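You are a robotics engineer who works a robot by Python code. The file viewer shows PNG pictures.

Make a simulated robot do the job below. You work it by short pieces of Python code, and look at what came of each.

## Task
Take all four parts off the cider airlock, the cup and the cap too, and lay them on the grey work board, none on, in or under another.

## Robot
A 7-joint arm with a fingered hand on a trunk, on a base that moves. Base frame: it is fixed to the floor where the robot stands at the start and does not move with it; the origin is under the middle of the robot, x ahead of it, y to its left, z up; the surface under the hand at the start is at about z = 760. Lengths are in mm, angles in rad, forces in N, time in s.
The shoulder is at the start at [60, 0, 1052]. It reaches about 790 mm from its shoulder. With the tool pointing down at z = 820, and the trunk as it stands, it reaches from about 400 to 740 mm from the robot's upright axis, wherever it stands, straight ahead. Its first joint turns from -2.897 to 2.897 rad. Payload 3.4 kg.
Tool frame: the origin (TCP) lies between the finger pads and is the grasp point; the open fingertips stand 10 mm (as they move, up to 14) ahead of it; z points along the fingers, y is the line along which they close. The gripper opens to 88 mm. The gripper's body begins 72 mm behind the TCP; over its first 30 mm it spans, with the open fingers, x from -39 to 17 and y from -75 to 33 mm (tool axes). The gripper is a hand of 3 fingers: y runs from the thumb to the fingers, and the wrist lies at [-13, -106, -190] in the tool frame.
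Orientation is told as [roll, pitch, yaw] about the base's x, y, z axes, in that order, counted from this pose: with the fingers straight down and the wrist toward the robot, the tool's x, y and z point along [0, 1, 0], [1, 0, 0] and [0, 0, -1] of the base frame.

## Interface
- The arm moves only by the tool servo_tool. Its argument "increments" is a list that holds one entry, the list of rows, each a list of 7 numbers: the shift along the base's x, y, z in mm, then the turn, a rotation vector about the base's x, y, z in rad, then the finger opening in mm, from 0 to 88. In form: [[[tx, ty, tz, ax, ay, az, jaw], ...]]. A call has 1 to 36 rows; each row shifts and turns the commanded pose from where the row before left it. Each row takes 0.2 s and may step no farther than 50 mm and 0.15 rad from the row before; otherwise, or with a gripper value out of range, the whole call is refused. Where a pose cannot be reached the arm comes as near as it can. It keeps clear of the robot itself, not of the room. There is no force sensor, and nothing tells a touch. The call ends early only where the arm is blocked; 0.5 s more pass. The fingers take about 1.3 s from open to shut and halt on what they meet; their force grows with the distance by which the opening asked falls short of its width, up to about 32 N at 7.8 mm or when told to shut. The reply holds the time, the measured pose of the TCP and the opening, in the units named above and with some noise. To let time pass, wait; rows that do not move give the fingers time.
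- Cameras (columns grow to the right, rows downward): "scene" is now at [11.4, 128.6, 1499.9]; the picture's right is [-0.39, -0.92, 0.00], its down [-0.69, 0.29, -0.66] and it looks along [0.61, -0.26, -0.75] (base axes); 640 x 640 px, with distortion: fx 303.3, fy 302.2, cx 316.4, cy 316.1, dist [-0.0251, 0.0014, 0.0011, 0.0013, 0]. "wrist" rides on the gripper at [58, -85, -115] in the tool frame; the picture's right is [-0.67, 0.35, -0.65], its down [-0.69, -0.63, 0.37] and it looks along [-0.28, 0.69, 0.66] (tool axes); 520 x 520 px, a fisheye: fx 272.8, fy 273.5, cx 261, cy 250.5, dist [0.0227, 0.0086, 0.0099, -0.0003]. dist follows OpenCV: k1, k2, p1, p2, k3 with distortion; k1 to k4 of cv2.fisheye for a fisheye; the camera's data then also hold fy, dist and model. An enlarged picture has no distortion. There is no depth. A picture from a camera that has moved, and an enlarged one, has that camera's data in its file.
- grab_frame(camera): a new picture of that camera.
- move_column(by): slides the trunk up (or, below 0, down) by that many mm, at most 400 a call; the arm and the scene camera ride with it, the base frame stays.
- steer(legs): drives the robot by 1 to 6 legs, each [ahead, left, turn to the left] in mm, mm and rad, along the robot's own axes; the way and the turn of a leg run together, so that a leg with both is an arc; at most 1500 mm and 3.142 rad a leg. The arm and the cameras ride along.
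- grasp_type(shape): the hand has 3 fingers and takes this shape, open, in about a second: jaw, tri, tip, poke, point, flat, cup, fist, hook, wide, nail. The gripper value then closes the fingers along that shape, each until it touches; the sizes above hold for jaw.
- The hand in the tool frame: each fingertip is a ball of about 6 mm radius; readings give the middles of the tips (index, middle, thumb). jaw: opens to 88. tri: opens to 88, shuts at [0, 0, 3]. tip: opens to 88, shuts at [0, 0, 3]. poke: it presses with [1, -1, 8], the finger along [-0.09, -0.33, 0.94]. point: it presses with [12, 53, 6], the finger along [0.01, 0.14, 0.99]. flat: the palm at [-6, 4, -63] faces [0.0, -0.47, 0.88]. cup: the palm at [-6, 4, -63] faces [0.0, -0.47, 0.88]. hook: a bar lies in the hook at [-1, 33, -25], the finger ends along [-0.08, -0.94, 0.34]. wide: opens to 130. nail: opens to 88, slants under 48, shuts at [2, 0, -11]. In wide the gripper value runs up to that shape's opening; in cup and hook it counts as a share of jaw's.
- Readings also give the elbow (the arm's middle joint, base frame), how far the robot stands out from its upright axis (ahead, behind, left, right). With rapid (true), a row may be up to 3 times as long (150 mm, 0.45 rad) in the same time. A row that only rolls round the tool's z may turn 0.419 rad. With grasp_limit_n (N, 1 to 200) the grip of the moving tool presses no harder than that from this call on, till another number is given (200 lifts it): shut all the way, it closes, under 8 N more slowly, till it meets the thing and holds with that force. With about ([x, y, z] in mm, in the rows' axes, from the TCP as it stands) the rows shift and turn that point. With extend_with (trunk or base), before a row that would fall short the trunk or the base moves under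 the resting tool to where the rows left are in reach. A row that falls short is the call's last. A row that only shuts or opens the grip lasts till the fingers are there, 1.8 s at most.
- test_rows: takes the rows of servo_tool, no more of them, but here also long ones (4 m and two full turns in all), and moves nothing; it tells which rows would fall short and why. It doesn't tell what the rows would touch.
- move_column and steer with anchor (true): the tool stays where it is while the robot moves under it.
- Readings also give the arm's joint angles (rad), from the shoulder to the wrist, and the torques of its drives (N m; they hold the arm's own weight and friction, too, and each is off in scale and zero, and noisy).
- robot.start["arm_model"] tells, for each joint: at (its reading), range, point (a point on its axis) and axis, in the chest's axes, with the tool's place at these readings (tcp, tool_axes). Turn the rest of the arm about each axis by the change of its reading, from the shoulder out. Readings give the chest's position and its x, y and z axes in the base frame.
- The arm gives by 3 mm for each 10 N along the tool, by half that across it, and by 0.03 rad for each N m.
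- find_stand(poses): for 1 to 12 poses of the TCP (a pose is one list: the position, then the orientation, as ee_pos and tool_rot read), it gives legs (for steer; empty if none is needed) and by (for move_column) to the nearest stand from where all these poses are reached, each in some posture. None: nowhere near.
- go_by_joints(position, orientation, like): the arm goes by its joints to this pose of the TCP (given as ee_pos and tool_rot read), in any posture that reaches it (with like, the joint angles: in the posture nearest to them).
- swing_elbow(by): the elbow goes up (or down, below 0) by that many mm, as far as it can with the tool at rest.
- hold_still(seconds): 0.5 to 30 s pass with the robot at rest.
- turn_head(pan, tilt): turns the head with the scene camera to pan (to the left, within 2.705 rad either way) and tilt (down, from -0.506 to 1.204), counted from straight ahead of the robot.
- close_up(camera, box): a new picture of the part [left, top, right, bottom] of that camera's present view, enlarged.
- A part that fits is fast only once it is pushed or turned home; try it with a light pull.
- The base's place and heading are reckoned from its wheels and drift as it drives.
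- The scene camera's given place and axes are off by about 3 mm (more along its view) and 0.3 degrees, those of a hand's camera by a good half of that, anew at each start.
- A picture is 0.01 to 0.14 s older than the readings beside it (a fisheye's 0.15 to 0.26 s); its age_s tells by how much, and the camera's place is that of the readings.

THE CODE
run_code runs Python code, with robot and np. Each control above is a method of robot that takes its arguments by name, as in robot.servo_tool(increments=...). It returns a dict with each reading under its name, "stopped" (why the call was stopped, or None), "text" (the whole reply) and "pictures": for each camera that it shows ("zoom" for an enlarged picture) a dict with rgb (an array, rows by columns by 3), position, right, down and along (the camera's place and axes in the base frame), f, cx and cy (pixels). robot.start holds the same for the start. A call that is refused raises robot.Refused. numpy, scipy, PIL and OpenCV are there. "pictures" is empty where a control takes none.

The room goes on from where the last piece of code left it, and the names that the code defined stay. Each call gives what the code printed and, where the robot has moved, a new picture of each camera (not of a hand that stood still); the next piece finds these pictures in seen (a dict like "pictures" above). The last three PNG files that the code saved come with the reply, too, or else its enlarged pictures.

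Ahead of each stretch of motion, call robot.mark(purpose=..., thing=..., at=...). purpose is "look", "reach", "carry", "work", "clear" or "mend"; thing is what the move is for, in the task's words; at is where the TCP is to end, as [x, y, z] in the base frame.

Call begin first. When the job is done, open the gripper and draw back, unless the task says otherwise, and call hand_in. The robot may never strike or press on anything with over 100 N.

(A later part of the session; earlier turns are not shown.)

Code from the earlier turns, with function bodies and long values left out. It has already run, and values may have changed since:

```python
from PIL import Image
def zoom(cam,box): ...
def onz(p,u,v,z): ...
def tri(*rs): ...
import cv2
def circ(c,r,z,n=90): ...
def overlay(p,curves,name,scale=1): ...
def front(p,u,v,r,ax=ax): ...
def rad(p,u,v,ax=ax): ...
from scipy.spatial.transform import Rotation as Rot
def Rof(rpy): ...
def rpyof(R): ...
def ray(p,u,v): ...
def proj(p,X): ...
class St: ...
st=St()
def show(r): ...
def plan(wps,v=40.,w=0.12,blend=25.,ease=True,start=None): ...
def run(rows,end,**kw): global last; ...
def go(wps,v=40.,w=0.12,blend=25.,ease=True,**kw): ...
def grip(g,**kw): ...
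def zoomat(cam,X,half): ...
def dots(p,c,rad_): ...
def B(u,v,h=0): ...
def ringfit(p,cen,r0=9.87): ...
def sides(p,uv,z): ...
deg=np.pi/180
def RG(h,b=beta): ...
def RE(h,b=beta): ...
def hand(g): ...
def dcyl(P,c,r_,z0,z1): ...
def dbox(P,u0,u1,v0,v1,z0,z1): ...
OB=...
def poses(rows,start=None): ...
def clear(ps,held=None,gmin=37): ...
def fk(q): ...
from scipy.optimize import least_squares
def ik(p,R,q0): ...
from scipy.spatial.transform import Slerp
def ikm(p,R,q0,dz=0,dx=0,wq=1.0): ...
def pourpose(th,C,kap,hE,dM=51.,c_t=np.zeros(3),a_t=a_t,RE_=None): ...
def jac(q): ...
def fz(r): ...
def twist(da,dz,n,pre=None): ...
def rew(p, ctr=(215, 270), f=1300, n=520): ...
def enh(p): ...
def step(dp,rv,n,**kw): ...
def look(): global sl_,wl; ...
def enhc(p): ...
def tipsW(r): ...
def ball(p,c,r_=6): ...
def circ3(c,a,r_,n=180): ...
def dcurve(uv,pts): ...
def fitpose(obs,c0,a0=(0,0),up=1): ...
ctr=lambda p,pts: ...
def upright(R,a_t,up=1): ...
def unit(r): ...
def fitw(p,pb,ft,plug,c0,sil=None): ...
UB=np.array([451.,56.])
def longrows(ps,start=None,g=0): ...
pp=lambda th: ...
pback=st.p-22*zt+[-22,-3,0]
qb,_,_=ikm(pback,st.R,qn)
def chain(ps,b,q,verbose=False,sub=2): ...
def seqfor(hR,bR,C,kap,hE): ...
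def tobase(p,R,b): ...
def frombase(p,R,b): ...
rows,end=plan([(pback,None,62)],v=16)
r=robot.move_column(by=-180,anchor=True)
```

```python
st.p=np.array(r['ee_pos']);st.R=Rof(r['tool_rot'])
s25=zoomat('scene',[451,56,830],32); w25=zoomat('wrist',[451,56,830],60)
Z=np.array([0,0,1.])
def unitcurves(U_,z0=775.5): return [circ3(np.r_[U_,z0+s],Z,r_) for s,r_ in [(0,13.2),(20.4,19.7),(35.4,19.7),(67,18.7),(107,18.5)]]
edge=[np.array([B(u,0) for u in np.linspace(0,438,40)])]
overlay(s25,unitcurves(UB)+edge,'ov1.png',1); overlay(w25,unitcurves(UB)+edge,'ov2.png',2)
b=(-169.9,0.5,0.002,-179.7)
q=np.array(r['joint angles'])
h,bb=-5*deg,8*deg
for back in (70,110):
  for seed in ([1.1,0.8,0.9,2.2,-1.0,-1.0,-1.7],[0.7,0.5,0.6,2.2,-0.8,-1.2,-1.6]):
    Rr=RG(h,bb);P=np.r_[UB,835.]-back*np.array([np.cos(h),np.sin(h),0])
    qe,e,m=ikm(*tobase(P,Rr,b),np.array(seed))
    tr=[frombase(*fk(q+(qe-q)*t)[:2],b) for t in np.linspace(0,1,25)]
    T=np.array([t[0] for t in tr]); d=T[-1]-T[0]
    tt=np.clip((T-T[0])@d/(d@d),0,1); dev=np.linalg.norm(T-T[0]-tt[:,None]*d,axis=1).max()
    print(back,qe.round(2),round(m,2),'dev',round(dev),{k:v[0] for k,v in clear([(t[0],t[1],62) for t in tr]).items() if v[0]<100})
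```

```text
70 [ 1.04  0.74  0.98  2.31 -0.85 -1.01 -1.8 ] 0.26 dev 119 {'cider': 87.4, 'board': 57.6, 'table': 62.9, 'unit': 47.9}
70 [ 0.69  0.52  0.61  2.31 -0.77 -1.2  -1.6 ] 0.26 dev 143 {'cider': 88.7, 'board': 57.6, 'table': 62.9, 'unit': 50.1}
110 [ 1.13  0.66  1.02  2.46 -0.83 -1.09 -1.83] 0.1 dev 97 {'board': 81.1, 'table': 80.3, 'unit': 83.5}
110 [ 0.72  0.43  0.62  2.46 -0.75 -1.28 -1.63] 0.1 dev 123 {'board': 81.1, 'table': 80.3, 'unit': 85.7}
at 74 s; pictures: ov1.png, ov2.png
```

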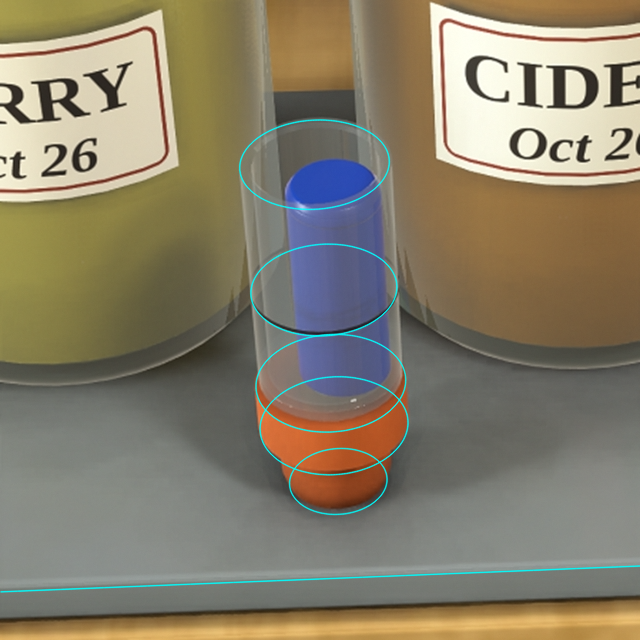

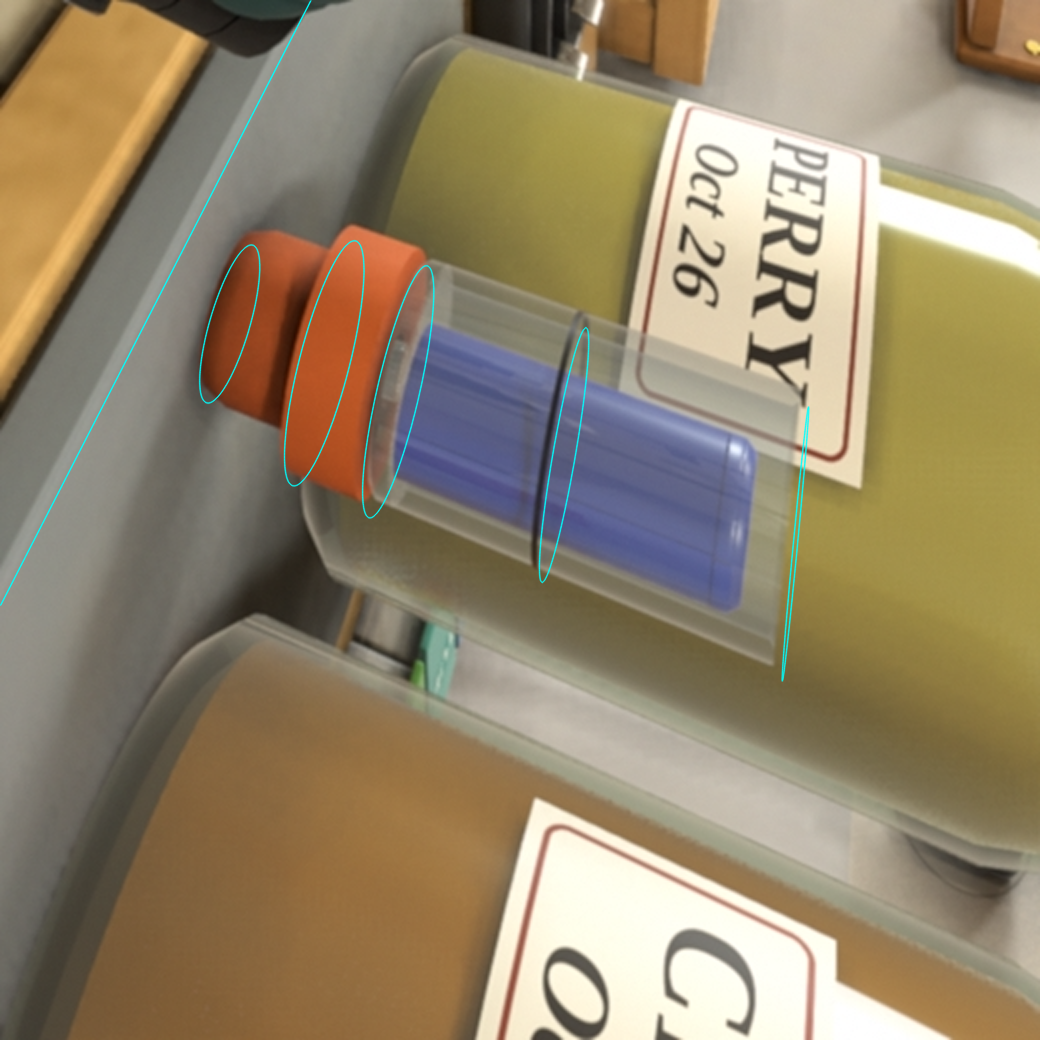

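```python
UB=np.array([451.,57.5])
hR,bR=-5*deg,8*deg; Rr=RG(hR,bR); dR=np.array([np.cos(hR),np.sin(hR),0])
P=np.r_[UB,836.]-90*dR
qe,e,m=ikm(*tobase(P,Rr,b),np.array([1.1,0.8,0.9,2.2,-1.0,-1.0,-1.7])); print(qe,e,m)
r=robot.go_by_joints(position=[float(x) for x in P],orientation=[float(x) for x in rpyof(Rr)],like=[float(x) for x in qe])
st.p=P;st.R=Rr;last=r;show(r);print(r['text'][:300])
s26=zoomat('scene',[430,56,830],40); w26=zoomat('wrist',[451,56,830],90)
overlay(s26,unitcurves(UB)+edge+[ball(s26,t) for t in tipsW(r)],'ov1.png',1); overlay(w26,unitcurves(UB)+edge,'ov2.png',2)
```

```text
[ 1.08138581  0.69697772  1.00126965  2.38664895 -0.83052461 -1.05113423
 -1.82070718] 0.014009365998314422 0.17898105357631477
t 76.6 pos [361.8, 65.3, 836.6] rot [-1.709, 0.001, 1.484] open 61.4 stopped None
  cmd [361.3  65.3 836. ] [-1.71   0.     1.484] 62 tips [[5.6, 37.3, 3.6], [-8.9, 37.5, 2.9], [-0.3, -38.6, 2.2]]
  q [1.068, 0.688, 0.99, 2.381, -0.829, -1.052, -1.808] tau [-0.18, -8.3, 4.19, -1.8, -0.02, -0.57, 0.0] elbow [2.4, -144.0, 1059.6] chest [-169.8, 0.1, 871.6]
time: 76.6
ee_pos: [361.8, 65.3, 836.6]
tool_rot: [-1.709, 0.001, 1.484]
opening: 61.4
shape: jaw
fingertips: [[5.6, 37.3, 3.6], [-8.9, 37.5, 2.9], [-0.3, -38.6, 2.2]]
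joint angles: [1.068, 0.688, 0.99, 2.381, -0.829, -1.052, -1.808]
joint torques: [-0.18, -8.3, 4.19, -1.8, -0.02, -0.57, 0.0]
elbow:
at 77 s; pictures: scene, wrist, ov1.png, ov2.png
```

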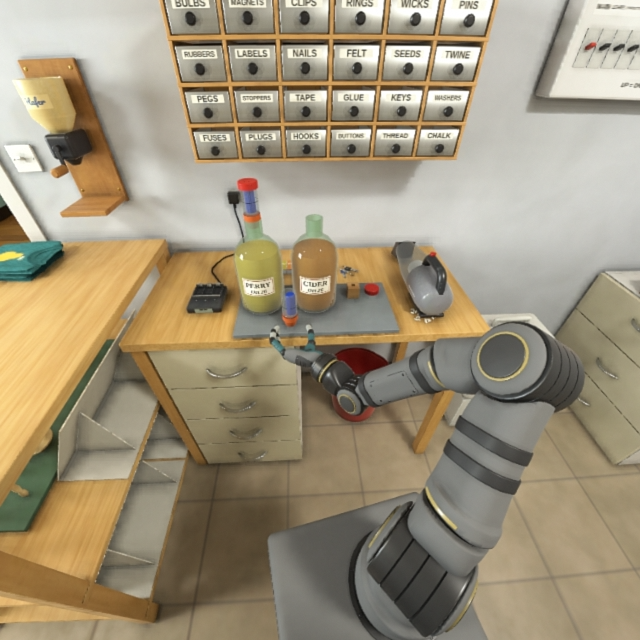

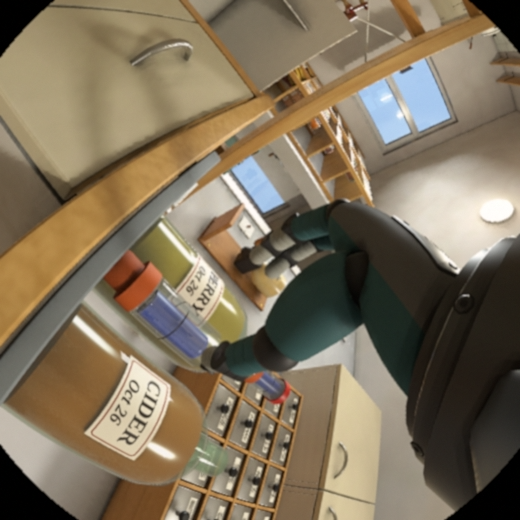

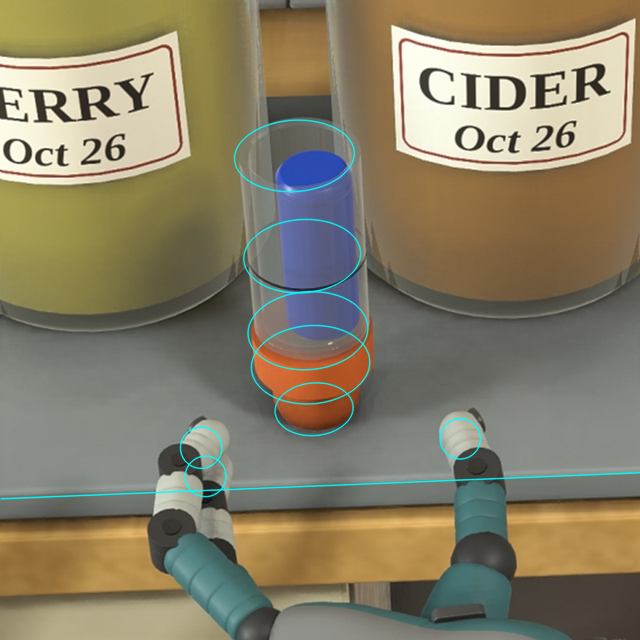

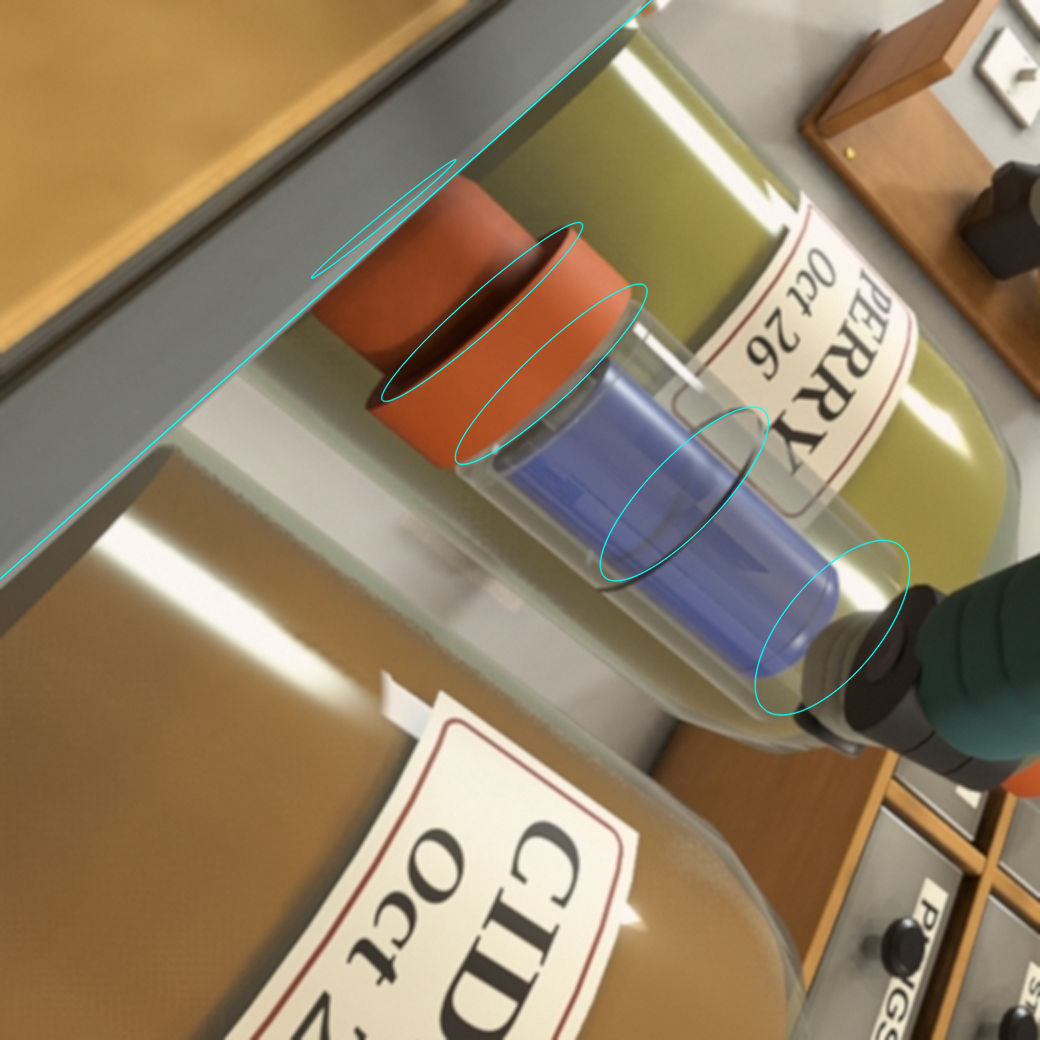

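```python
UB=np.array([451.5,55.7])
Pr=np.r_[UB,829.5]+[-1.3,0,0]
rows,end=plan([(Pr-35*dR,None,60),(Pr,None,56)],v=28,blend=20)
print(robot.test_rows(increments=[rows])['text'].split('\n')[0],{k:v for k,v in clear(poses(rows)).items() if v[0]<40})
r=run(rows,end)
w27=zoomat('wrist',[451,56,820],100); s27=zoomat('scene',[445,56,830],32)
overlay(s27,unitcurves(UB)+edge+[ball(s27,t) for t in tipsW(r)],'ov1.png',1); overlay(w27,unitcurves(UB)+edge,'ov2.png',2)
print(np.round(tipsW(r),1))
```

```text
every row is in reach {'cider': (25.6, 5.5, 10), 'perry': (36.1, 5.5, 0), 'board': (31.5, 5.5, 3), 'table': (23.1, 5.5, 19), 'unit': (7.6, 5.0, 10)}
t 78.2 pos [451.7, 55.2, 829.3] rot [-1.708, 0.001, 1.484] open 55.8 stopped None
  cmd [450.2  55.7 829.5] [-1.71   0.     1.484] 56 tips [[4.6, 33.5, 2.9], [-8.9, 34.5, 3.3], [0.0, -34.6, 3.2]]
  q [0.887, 0.883, 0.902, 2.0, -0.922, -0.887, -1.721] tau [-0.16, -11.1, 5.36, -2.23, 0.01, -0.57, 0.03] elbow [43.3, -148.5, 1019.9] chest [-169.6, 0.1, 871.6]
[[458.1  88.3 825.1]
 [456.7  89.4 838.5]
 [451.9  20.5 829.8]]
at 78 s; pictures: scene, wrist, ov1.png, ov2.png
```

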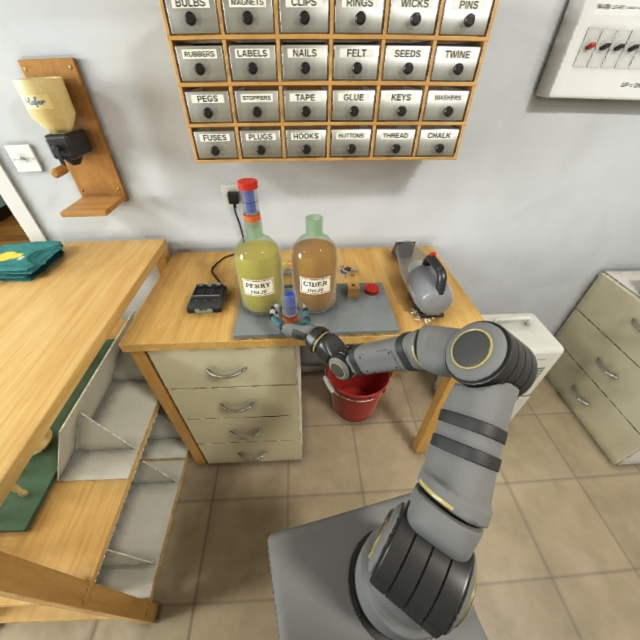

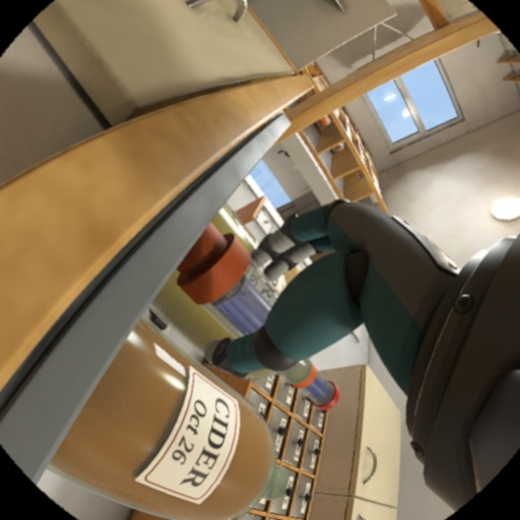

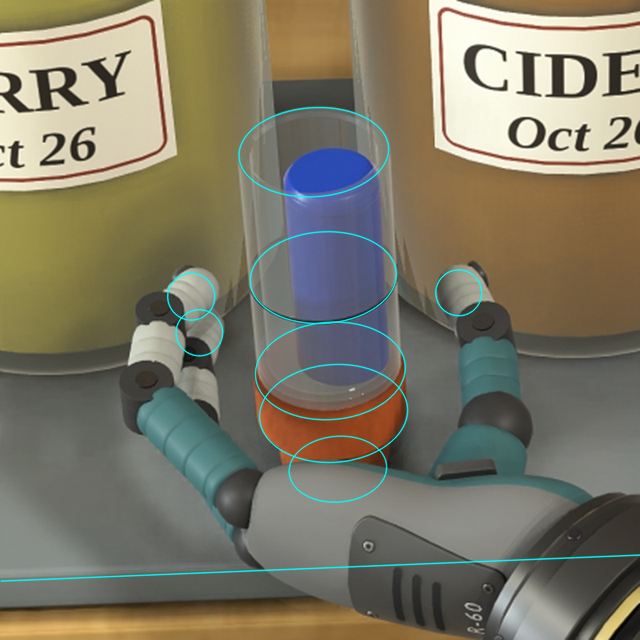

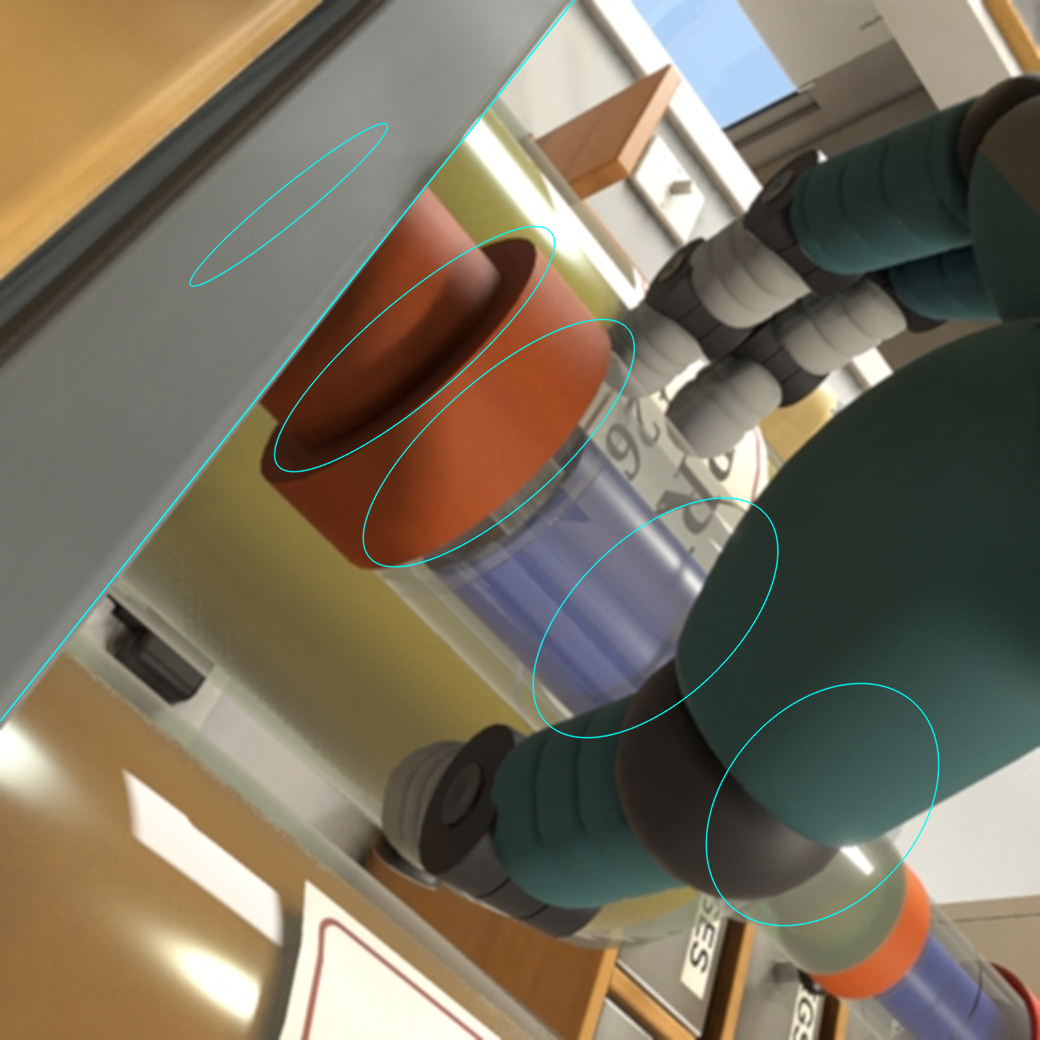

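```python
r=run([[2,-0.2,0,0,0,0,46.]],(st.p+[2,-0.2,0],st.R,46))
r=grip(0,grasp_limit_n=16)
robot.mark(purpose='work',thing='body of the cider airlock',at=[454,55,878])
r=run([[0,0,d,0,0,0,0] for d in (2,4,5,3)],(st.p+[0,0,14],st.R,0))
w28=zoomat('wrist',[454,55,825],100); s28=zoomat('scene',[450,56,835],32)
Image.fromarray(np.hstack([cv2.resize(w28['rgb'],(640,640)),s28['rgb']])).save('ov1.png')
```

```text
t 79.0 pos [452.5, 55.2, 829.2] rot [-1.708, 0.001, 1.484] open 45.0 stopped None
  cmd [452.2  55.5 829.5] [-1.71   0.     1.484] 46 tips [[6.1, 28.7, 2.9], [-9.1, 29.2, 3.6], [-0.5, -29.1, 2.9]]
  q [0.881, 0.887, 0.901, 1.991, -0.925, -0.883, -1.719] tau [0.13, -11.21, 5.49, -1.92, -0.03, -0.65, 0.01] elbow [46.1, -147.3, 1018.7] chest [-169.6, 0.1, 871.6]
t 80.6 pos [452.4, 55.1, 829.2] rot [-1.708, 0.001, 1.484] open 29.2 stopped None
  cmd [452.2  55.5 829.5] [-1.71   0.     1.484] 0.0 tips [[4.7, 19.7, 3.2], [-8.8, 20.5, 3.2], [0.2, -22.4, 1.4]]
  q [0.881, 0.887, 0.901, 1.991, -0.925, -0.883, -1.719] tau [0.02, -11.14, 5.34, -1.85, -0.05, -0.55, 0.05] elbow [46.1, -147.3, 1018.7] chest [-169.6, 0.1, 871.6]
t 81.8 pos [453.1, 54.9, 843.5] rot [-1.708, 0.001, 1.484] open 28.4 stopped None
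  cmd [452.2  55.5 843.5] [-1.71   0.     1.484] 0 tips [[4.7, 19.7, 3.2], [-9.7, 21.0, 2.7], [0.6, -22.0, 2.4]]
  q [0.895, 0.846, 0.922, 1.998, -0.915, -0.866, -1.691] tau [0.38, -11.59, 5.86, -2.01, 0.05, -0.74, 0.03] elbow [40.6, -145.6, 1028.7] chest [-169.6, 0.1, 871.6]
at 82 s; pictures: scene, wrist, ov1.png
```

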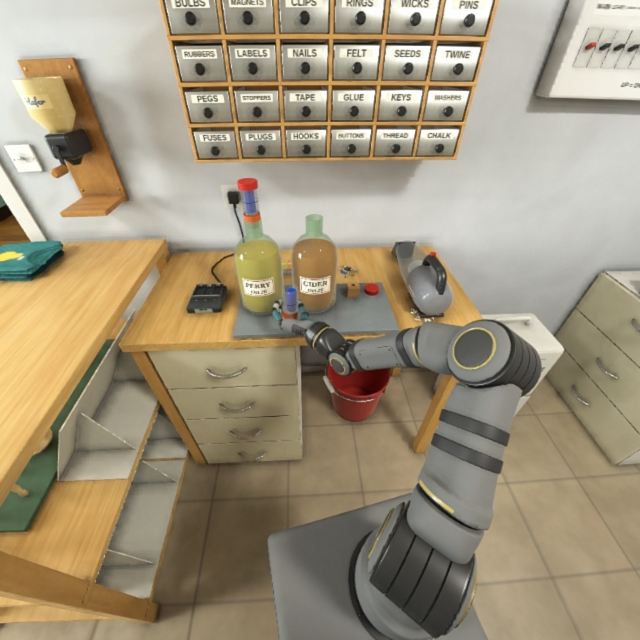

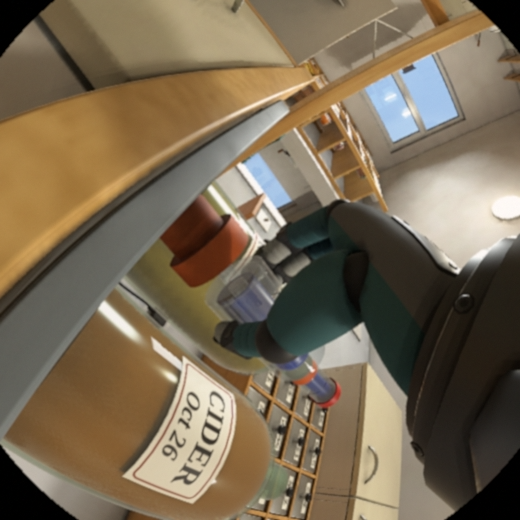

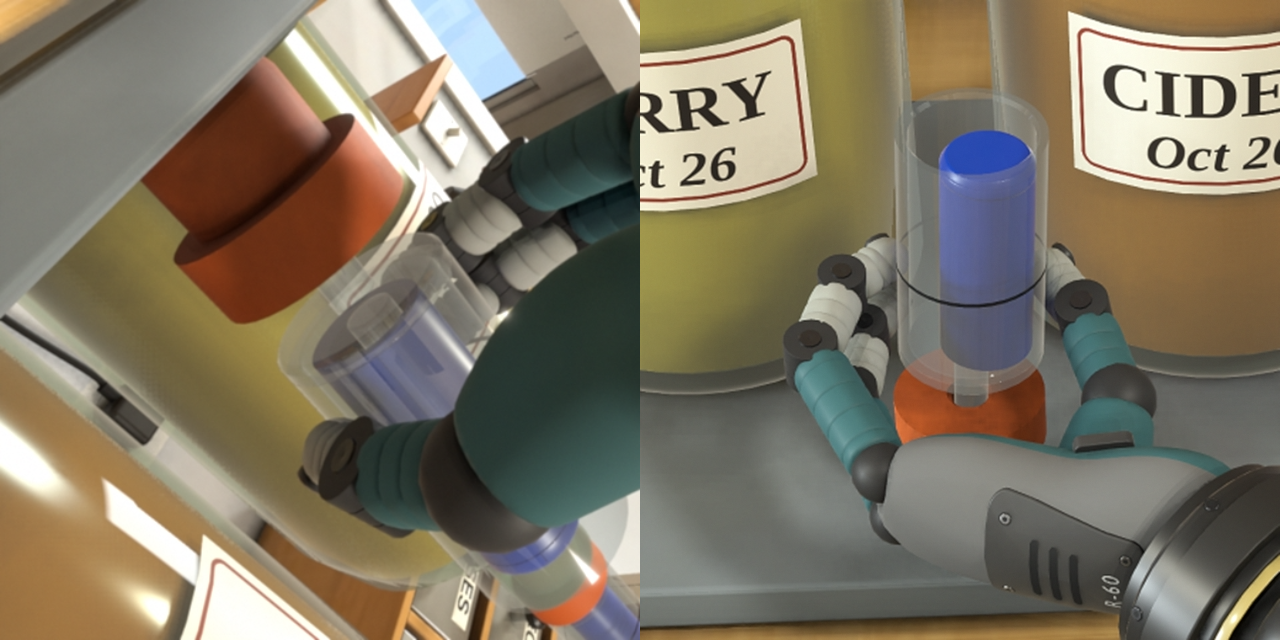

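```python
yR=np.array([-np.sin(hR),np.cos(hR),0])
rv=-dR*0.065
rows=[[*(yR*0.7+[0,0,3]),*(rv/3),0],[*(yR*0.7+[0,0,5]),*(rv/3),0],[*(yR*0.7+[0,0,7]),*(rv/3),0],[0,0,9,0,0,0,0],[0,0,9,0,0,0,0],[0,0,5,0,0,0,0]]
rows=[[float(x) for x in r_] for r_ in rows]
r=run(rows,(st.p+np.array(rows)[:,:3].sum(0),Rot.from_rotvec(rv).as_matrix()@st.R,0))
w29=zoomat('wrist',[454,56,862],115); s29=zoomat('scene',[452,56,868],36)
Image.fromarray(cv2.resize(w29['rgb'],(1040,1040),interpolation=cv2.INTER_CUBIC)).save('ov1.png')
Image.fromarray(s29['rgb']).save('ov2.png')
```

```text
t 83.4 pos [451.5, 58.1, 881.0] rot [-1.708, 0.066, 1.486] open 28.4 stopped None
  cmd [452.4  57.6 881.5] [-1.71   0.065  1.484] 0 tips [[4.7, 19.7, 3.2], [-9.7, 21.0, 2.7], [-0.5, -21.6, 2.2]]
  q [0.951, 0.717, 1.002, 2.011, -0.895, -0.77, -1.635] tau [0.2, -10.54, 5.3, -2.53, 0.12, -0.76, 0.02] elbow [21.9, -132.7, 1057.2] chest [-170.5, -0.4, 871.3]
at 83 s; pictures: scene, wrist, ov1.png, ov2.png
```

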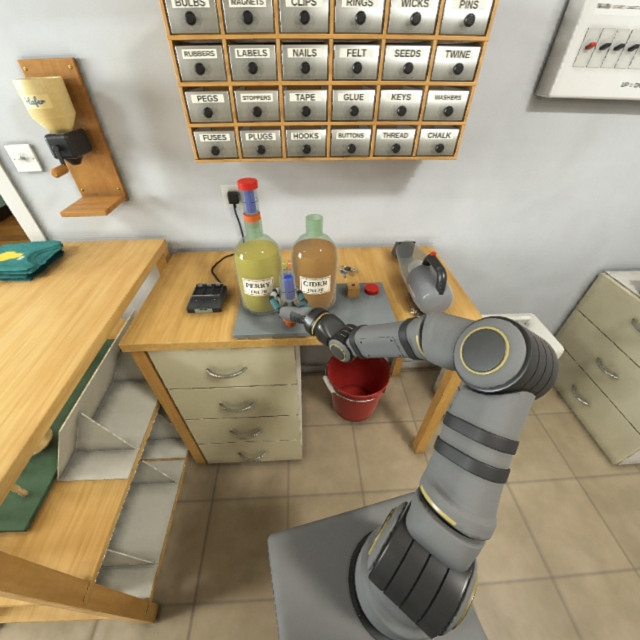

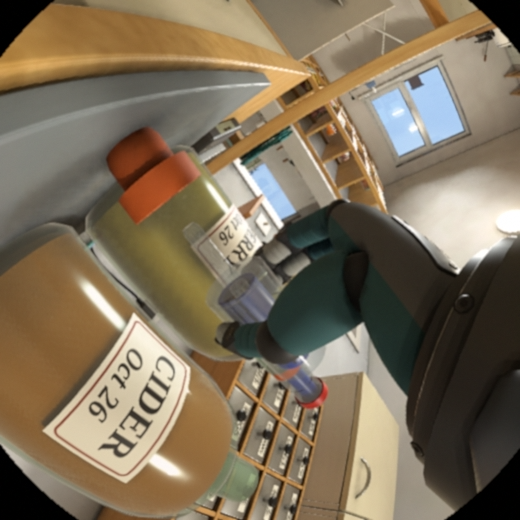

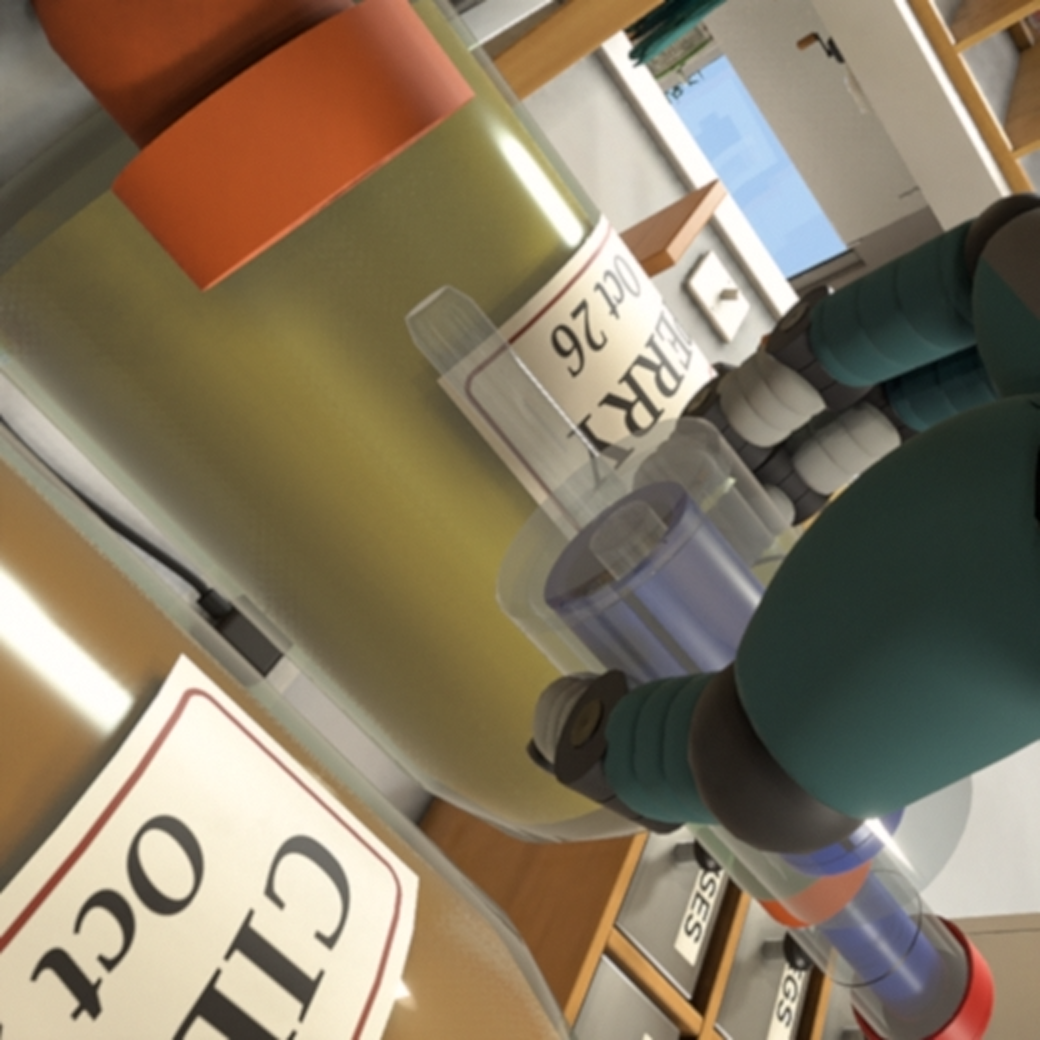

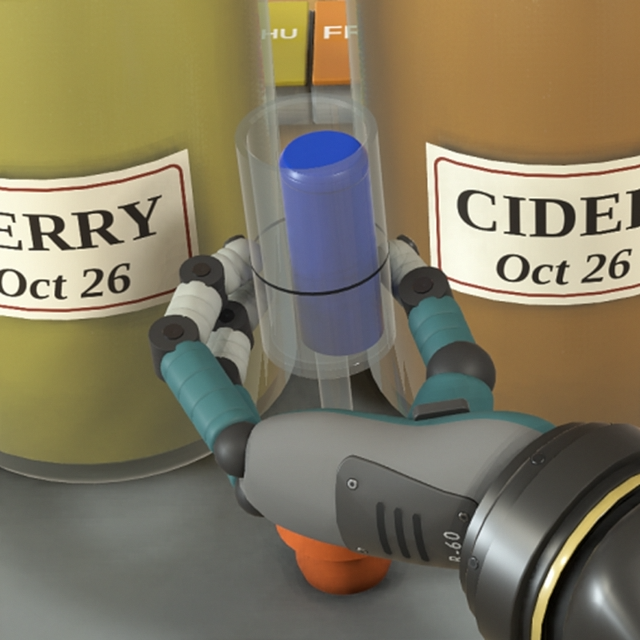

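```python
def fitbody(obs,c0,up=1,prior=0.3):
    def f(x):
        a=np.array([x[3],x[4],up]);a=a/np.linalg.norm(a);res=[prior*x[5:8]]
        for p,sc,s,r_,pts in obs: res.append(dcurve(proj(p,circ3(x[:3]+sc*x[5:8]+a*s,a,r_)),np.array(pts,float)))
        return np.concatenate(res)
    s=least_squares(f,np.r_[c0,0,0,0,0,0],x_scale=[1,1,1,.02,.02,1,1,1]); a=np.array([s.x[3],s.x[4],up]); return s.x[:3],a/np.linalg.norm(a),s.x[5:8],np.abs(s.fun).max()
H=lambda L:np.array(L)*.5
obs=[(w29,0,-37.5,3.8,H([(407,318),(425,300),(447,286)])),
     (w29,0,0.3,18.5,H([(497,585),(505,555),(535,515),(690,418),(712,425)])),
     (w29,0,70,18.5,H([(972,800),(965,835),(945,868),(920,895)])),
     (s29,1,70,18.5,[(237,140),(250,115),(280,100),(310,98),(350,107),(378,135)]),
     (s29,1,30,18.8,[(250,252),(265,278),(315,293),(370,280),(390,250)])]
c,a,dl2,e=fitbody(obs,[454,57,864]); print(c,a,dl2,e)
Rm=Rof(r['tool_rot']);pm=np.array(r['ee_pos'])
cb_t=Rm.T@(c-pm);ab_t=Rm.T@a;print('tool',cb_t,ab_t,'mouth',cb_t+70*ab_t)
overlay(w29,[circ3(c+s*a,a,r_) for s,r_ in [(-37.5,3.8),(-30,4.7),(0,18.5),(70,18.5)]],'ov1.png',2)
overlay(s29,[circ3(c+dl2+s*a,a,r_) for s,r_ in [(30,18.8),(0,18.5),(70,18.5)]],'ov2.png',1)
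```

```text
[449.65371793  56.40233297 866.18386258] [-0.00936244  0.02418889  0.99966356] [ 5.06292179 -1.45544503 -5.36643225] 4.772478266459756
tool [14.53372606 -0.86675896 -3.71864147] [-0.99119201 -0.04267162  0.12536962] mouth [-54.84971433  -3.85377256   5.05723165]
at 83 s; pictures: ov1.png, ov2.png
```

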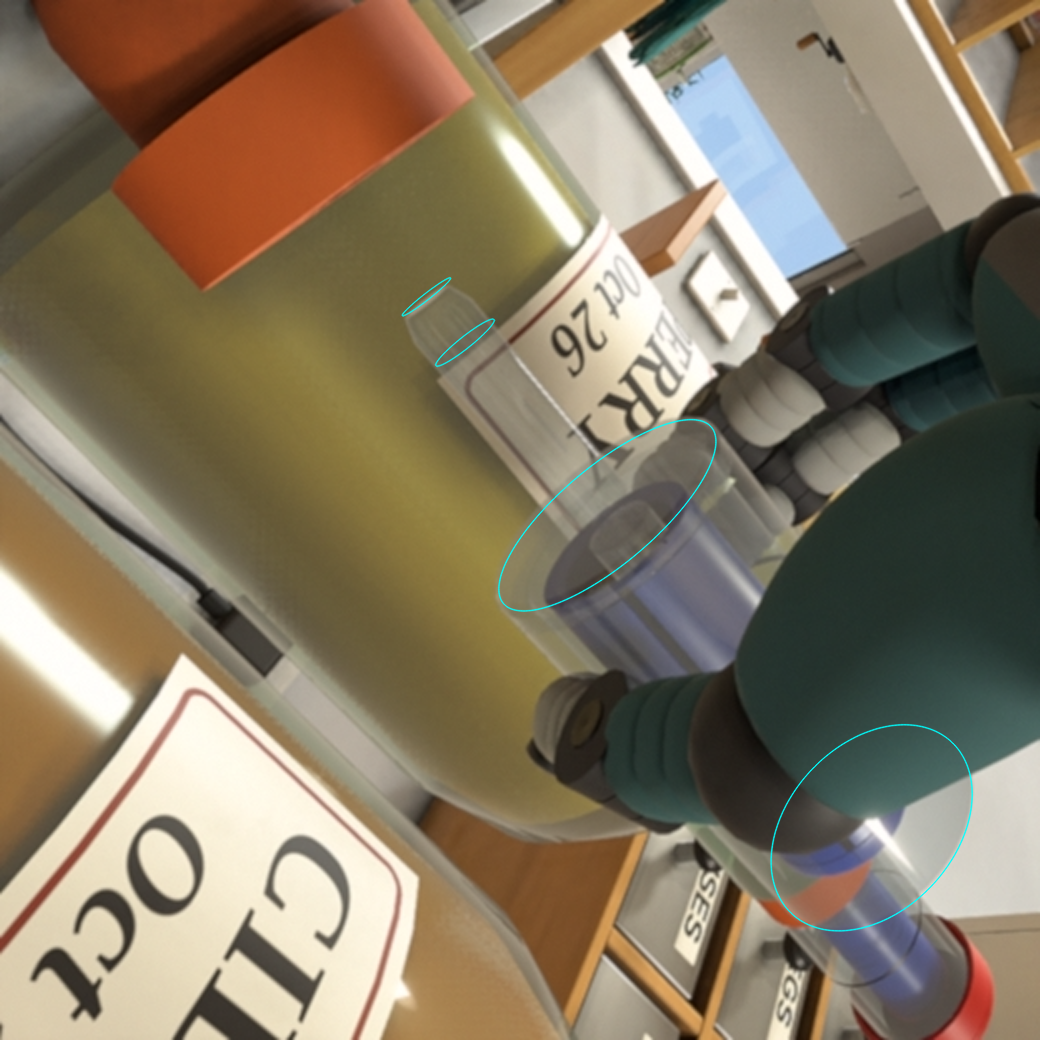

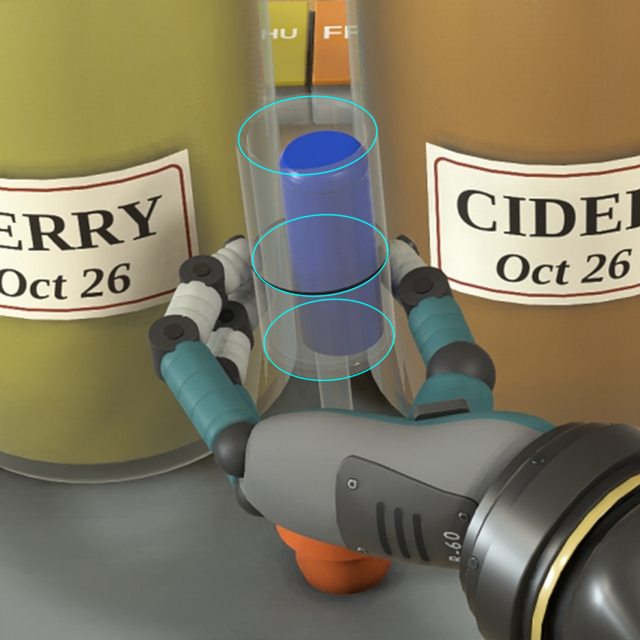

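```python
mouth_t=cb_t+69.3*ab_t
OB.pop('unit',None); UB=np.array([454.,55.3]); OB['bung']=lambda P:dcyl(P,UB,20,775,811)
heldB=np.array([[*(cb_t+ab_t*s),r_] for s,r_ in [(-33,5),(-20,5),(-8,6),(14,18.5),(32,18.5),(51,18.5)]])
e1=np.cross(ab_t,[0,1,0.]);e1/=np.linalg.norm(e1);e2=np.cross(ab_t,e1)
rimS=np.array([[*(mouth_t+18.5*(np.cos(t)*e1+np.sin(t)*e2)),0] for t in np.linspace(0,2*np.pi,16,endpoint=False)])
def pourrows(C,kap,hE):
    REu=upright(RE(hE,bR),ab_t,-1)
    pp=lambda th:pourpose(th*deg,C,kap,hE,0.,c_t=mouth_t,a_t=ab_t,RE_=REu)
    p60,R60=pp(58)
    sl=Slerp([0,1],Rot.from_matrix([st.R,R60]))
    n=int(np.ceil(Rot.from_matrix(R60@st.R.T).magnitude()/0.135))+1
    ts=np.cumsum(np.r_[0.35,0.7,np.ones(n-2)]);ts/=ts[-1]
    mid=np.array([405,20,900.])
    ps=[((1-t)**2*st.p+2*t*(1-t)*mid+t*t*p60,sl(t).as_matrix()) for t in ts]
    ths=[66,74,82,90,98,106,114,122,130,138,146,154,162,169,174.5,178,180]
    ps+=[pp(t) for t in ths]
    return longrows(ps),ps,REu
for C,kap,hE in [(B(122,60,1),15*deg,60*deg),(B(118,60,1),12*deg,62*deg),(B(115,58,1),8*deg,55*deg)]:
    rows,ps,REu=pourrows(C,kap,hE)
    A=np.array(rows); print(len(rows),np.linalg.norm(A[:,:3],axis=1).max().round(1),np.linalg.norm(A[:,3:6],axis=1).max().round(3))
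    print(' hand',{k:v for k,v in clear(poses(rows),None,30).items() if v[0]<45})
    print(' body',{k:v for k,v in clear(poses(rows),np.vstack([heldB,rimS]),30).items() if v[0]<45})
    print(' ',robot.test_rows(increments=[rows+[[0,0,45,0,0,0,0]]])['text'].split('\n')[0])
    print(' ',chain(ps[::3]+[ps[-1]],b,np.array(last['joint angles']),True,1))
```

```text
27 17.9 0.14
 hand {'cider': (18.1, 17.5, 0), 'perry': (40.4, 0.0, 0), 'board': (10.3, 14.5, 10), 'table': (22.3, 14.5, 10)}
 body {'cider': (18.1, 17.5, 0), 'perry': (40.4, 0.0, 0), 'board': (6.6, 15.5, 33), 'table': (18.6, 15.5, 33), 'bung': (18.3, 0.0, 21)}
  every row is in reach
0 [449.  55. 883.] [ 0.97  0.7   1.02  2.04 -0.86 -0.78 -1.63] 0.0 0.53
1 [428.  30. 886.] [ 1.12  0.62  1.14  2.17 -0.63 -0.8  -1.47] 0.0 0.4
2 [420.  -3. 873.] [ 1.24  0.62  1.23  2.22 -0.43 -0.77 -1.3 ] 0.0 0.35
3 [426. -41. 844.] [ 1.28  0.7   1.23  2.17 -0.27 -0.67 -1.15] 0.0 0.39
4 [425. -37. 819.] [ 1.35  0.93  1.3   2.14 -0.27 -0.56 -0.96] 0.0 0.42
5 [427. -45. 814.] [ 1.43  1.16  1.38  2.07 -0.24 -0.37 -0.8 ] 0.0 0.5
6 [432. -63. 836.] [ 1.49  1.29  1.46  1.95 -0.1  -0.15 -0.64] 0.0 0.61
7 [439. -91. 852.] [ 1.49  1.39  1.49  1.81  0.06  0.04 -0.48] 0.0 0.67
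8 [ 446. -117.  855.] [ 1.48  1.46  1.47  1.68  0.2   0.19 -0.32] 0.0 0.6
9 [ 448. -125.  854.] [ 1.47  1.48  1.47  1.65  0.23  0.23 -0.28] 0.0 0.58
  (np.float64(0.0), (np.float64(0.35), 2))
27 18.5 0.14
 hand {'cider': (15.7, 16.0, 0), 'perry': (40.4, 0.0, 0), 'board': (11.3, 14.5, 10), 'table': (23.3, 14.5, 10), 'vac': (44.3, 26.5, 16)}
 body {'cider': (15.7, 16.0, 0), 'perry': (40.4, 0.0, 0), 'board': (6.7, 15.5, 33), 'table': (18.7, 15.5, 33), 'vac': (44.3, 26.5, 16), 'bung': (18.3, 0.0, 21)}
  every row is in reach
0 [449.  55. 883.] [ 0.97  0.7   1.02  2.04 -0.85 -0.78 -1.63] 0.0 0.52
1 [429.  29. 886.] [ 1.09  0.59  1.13  2.18 -0.54 -0.81 -1.51] 0.0 0.39
2 [421.  -5. 873.] [ 1.19  0.55  1.22  2.22 -0.25 -0.76 -1.35] 0.0 0.34
3 [429. -44. 844.] [ 1.19  0.59  1.2   2.15 -0.   -0.65 -1.24] 0.0 0.41
4 [428. -40. 819.] [ 1.3   0.83  1.29  2.12 -0.02 -0.53 -1.06] 0.0 0.44
5 [430. -48. 814.] [ 1.4   1.07  1.38  2.04 -0.   -0.34 -0.93] 0.0 0.52
6 [434. -67. 836.] [ 1.47  1.2   1.45  1.92  0.13 -0.1  -0.78] 0.0 0.64
7 [439. -94. 852.] [ 1.48  1.31  1.45  1.77  0.28  0.11 -0.63] 0.0 0.75
8 [ 445. -121.  855.] [ 1.46  1.39  1.42  1.64  0.4   0.27 -0.47] 0.0 0.67
9 [ 447. -129.  854.] [ 1.45  1.41  1.41  1.61  0.44  0.31 -0.43] 0.0 0.65
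  (np.float64(0.0), (np.float64(0.34), 2))
27 18.9 0.14
 hand {'cider': (14.4, 14.5, 0), 'perry': (40.4, 0.0, 0), 'board': (10.7, 14.5, 10), 'table': (22.7, 14.5, 10)}
 body {'cider': (14.4, 14.5, 0), 'perry': (40.4, 0.0, 0), 'board': (6.6, 15.5, 33), 'table': (18.6, 15.5, 33), 'bung': (18.3, 0.0, 21)}
  every row is in reach
0 [449.  55. 883.] [ 0.97  0.7   1.02  2.04 -0.84 -0.78 -1.64] 0.0 0.52
1 [429.  29. 886.] [ 1.08  0.61  1.12  2.18 -0.52 -0.84 -1.53] 0.0 0.38
2 [422.  -5. 873.] [ 1.17  0.58  1.2   2.23 -0.22 -0.83 -1.4 ] 0.0 0.34
3 [431. -46. 844.] [ 1.17  0.64  1.19  2.16  0.03 -0.75 -1.3 ] 0.0 0.41
4 [431. -42. 819.] [ 1.27  0.86  1.28  2.14 -0.   -0.66 -1.09] 0.0 0.43
5 [432. -50. 814.] [ 1.39  1.09  1.38  2.09 -0.01 -0.49 -0.93] 0.0 0.48
6 [434. -69. 836.] [ 1.48  1.24  1.46  1.99  0.11 -0.28 -0.78] 0.0 0.57
7 [438. -97. 852.] [ 1.52  1.37  1.49  1.88  0.26 -0.08 -0.64] 0.0 0.69
8 [ 442. -124.  855.] [ 1.52  1.46  1.48  1.77  0.39  0.07 -0.5 ] 0.0 0.6
9 [ 443. -132.  854.] [ 1.52  1.48  1.48  1.74  0.42  0.1  -0.46] 0.0 0.58
  (np.float64(0.0), (np.float64(0.34), 2))
at 83 s; pictures: scene, wrist
```

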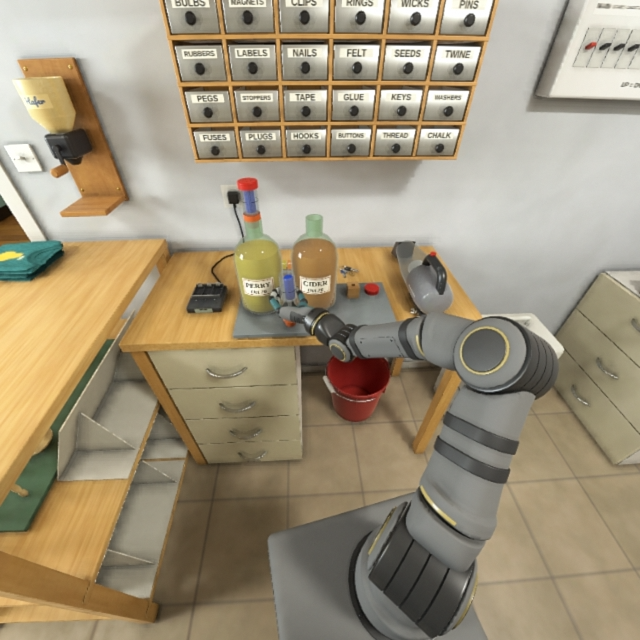

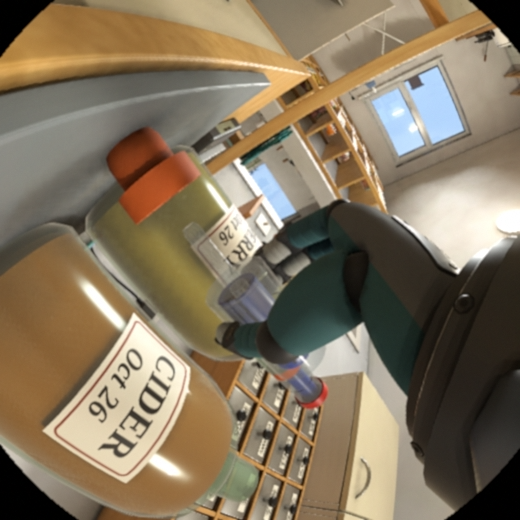

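```python
C,kap,hE=B(122,57,1),16*deg,60*deg
rows,ps,REu=pourrows(C,kap,hE)
pp=lambda th:pourpose(th*deg,C,kap,hE,0.,c_t=mouth_t,a_t=ab_t,RE_=REu)
n0=len(ps)-17
ps1=ps[:n0]+[pp(t) for t in (66,74,81,85,86)]
rows1=longrows(ps1)
robot.mark(purpose='carry',thing='body and cup of the cider airlock',at=[float(x) for x in ps1[-1][0].round()])
r=run(rows1,(*ps1[-1],0))
def body(r):
    Rm=Rof(r['tool_rot']);pm=np.array(r['ee_pos']); return pm+Rm@cb_t,Rm@ab_t
c,a=body(r);print(c,a,c+69.3*a)
w30=zoomat('wrist',c+30*a,115); s30=zoomat('scene',c+20*a,40)
cur=lambda c,a:[circ3(c+s*a,a,r_) for s,r_ in [(-37,3.8),(0,18.5),(30,18.8),(69.3,18.5)]]
overlay(w30,cur(c,a)+edge,'ov1.png',2); overlay(s30,cur(c,a)+edge+[ball(s30,t) for t in tipsW(r)],'ov2.png',1)
```

```text
t 86.9 pos [420.9, -36.3, 816.7] rot [-0.274, -0.795, 0.423] open 28.4 stopped None
  cmd [420.7 -36.9 815.4] [-0.27  -0.795  0.412] 0 tips [[4.7, 19.7, 3.2], [-9.7, 21.0, 2.7], [-0.5, -21.6, 2.2]]
  q [1.372, 0.976, 1.295, 2.138, -0.368, -0.534, -0.86] tau [0.38, -8.51, 7.39, -1.86, -0.18, -0.48, 0.02] elbow [-34.9, -212.3, 1010.8] chest [-170.8, -0.0, 874.1]
[414.4195404  -22.76992507 815.83427803] [ 0.28236113 -0.95653913  0.07283603] [433.98716653 -89.05808673 820.88181516]
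at 87 s; pictures: scene, wrist, ov1.png, ov2.png
```

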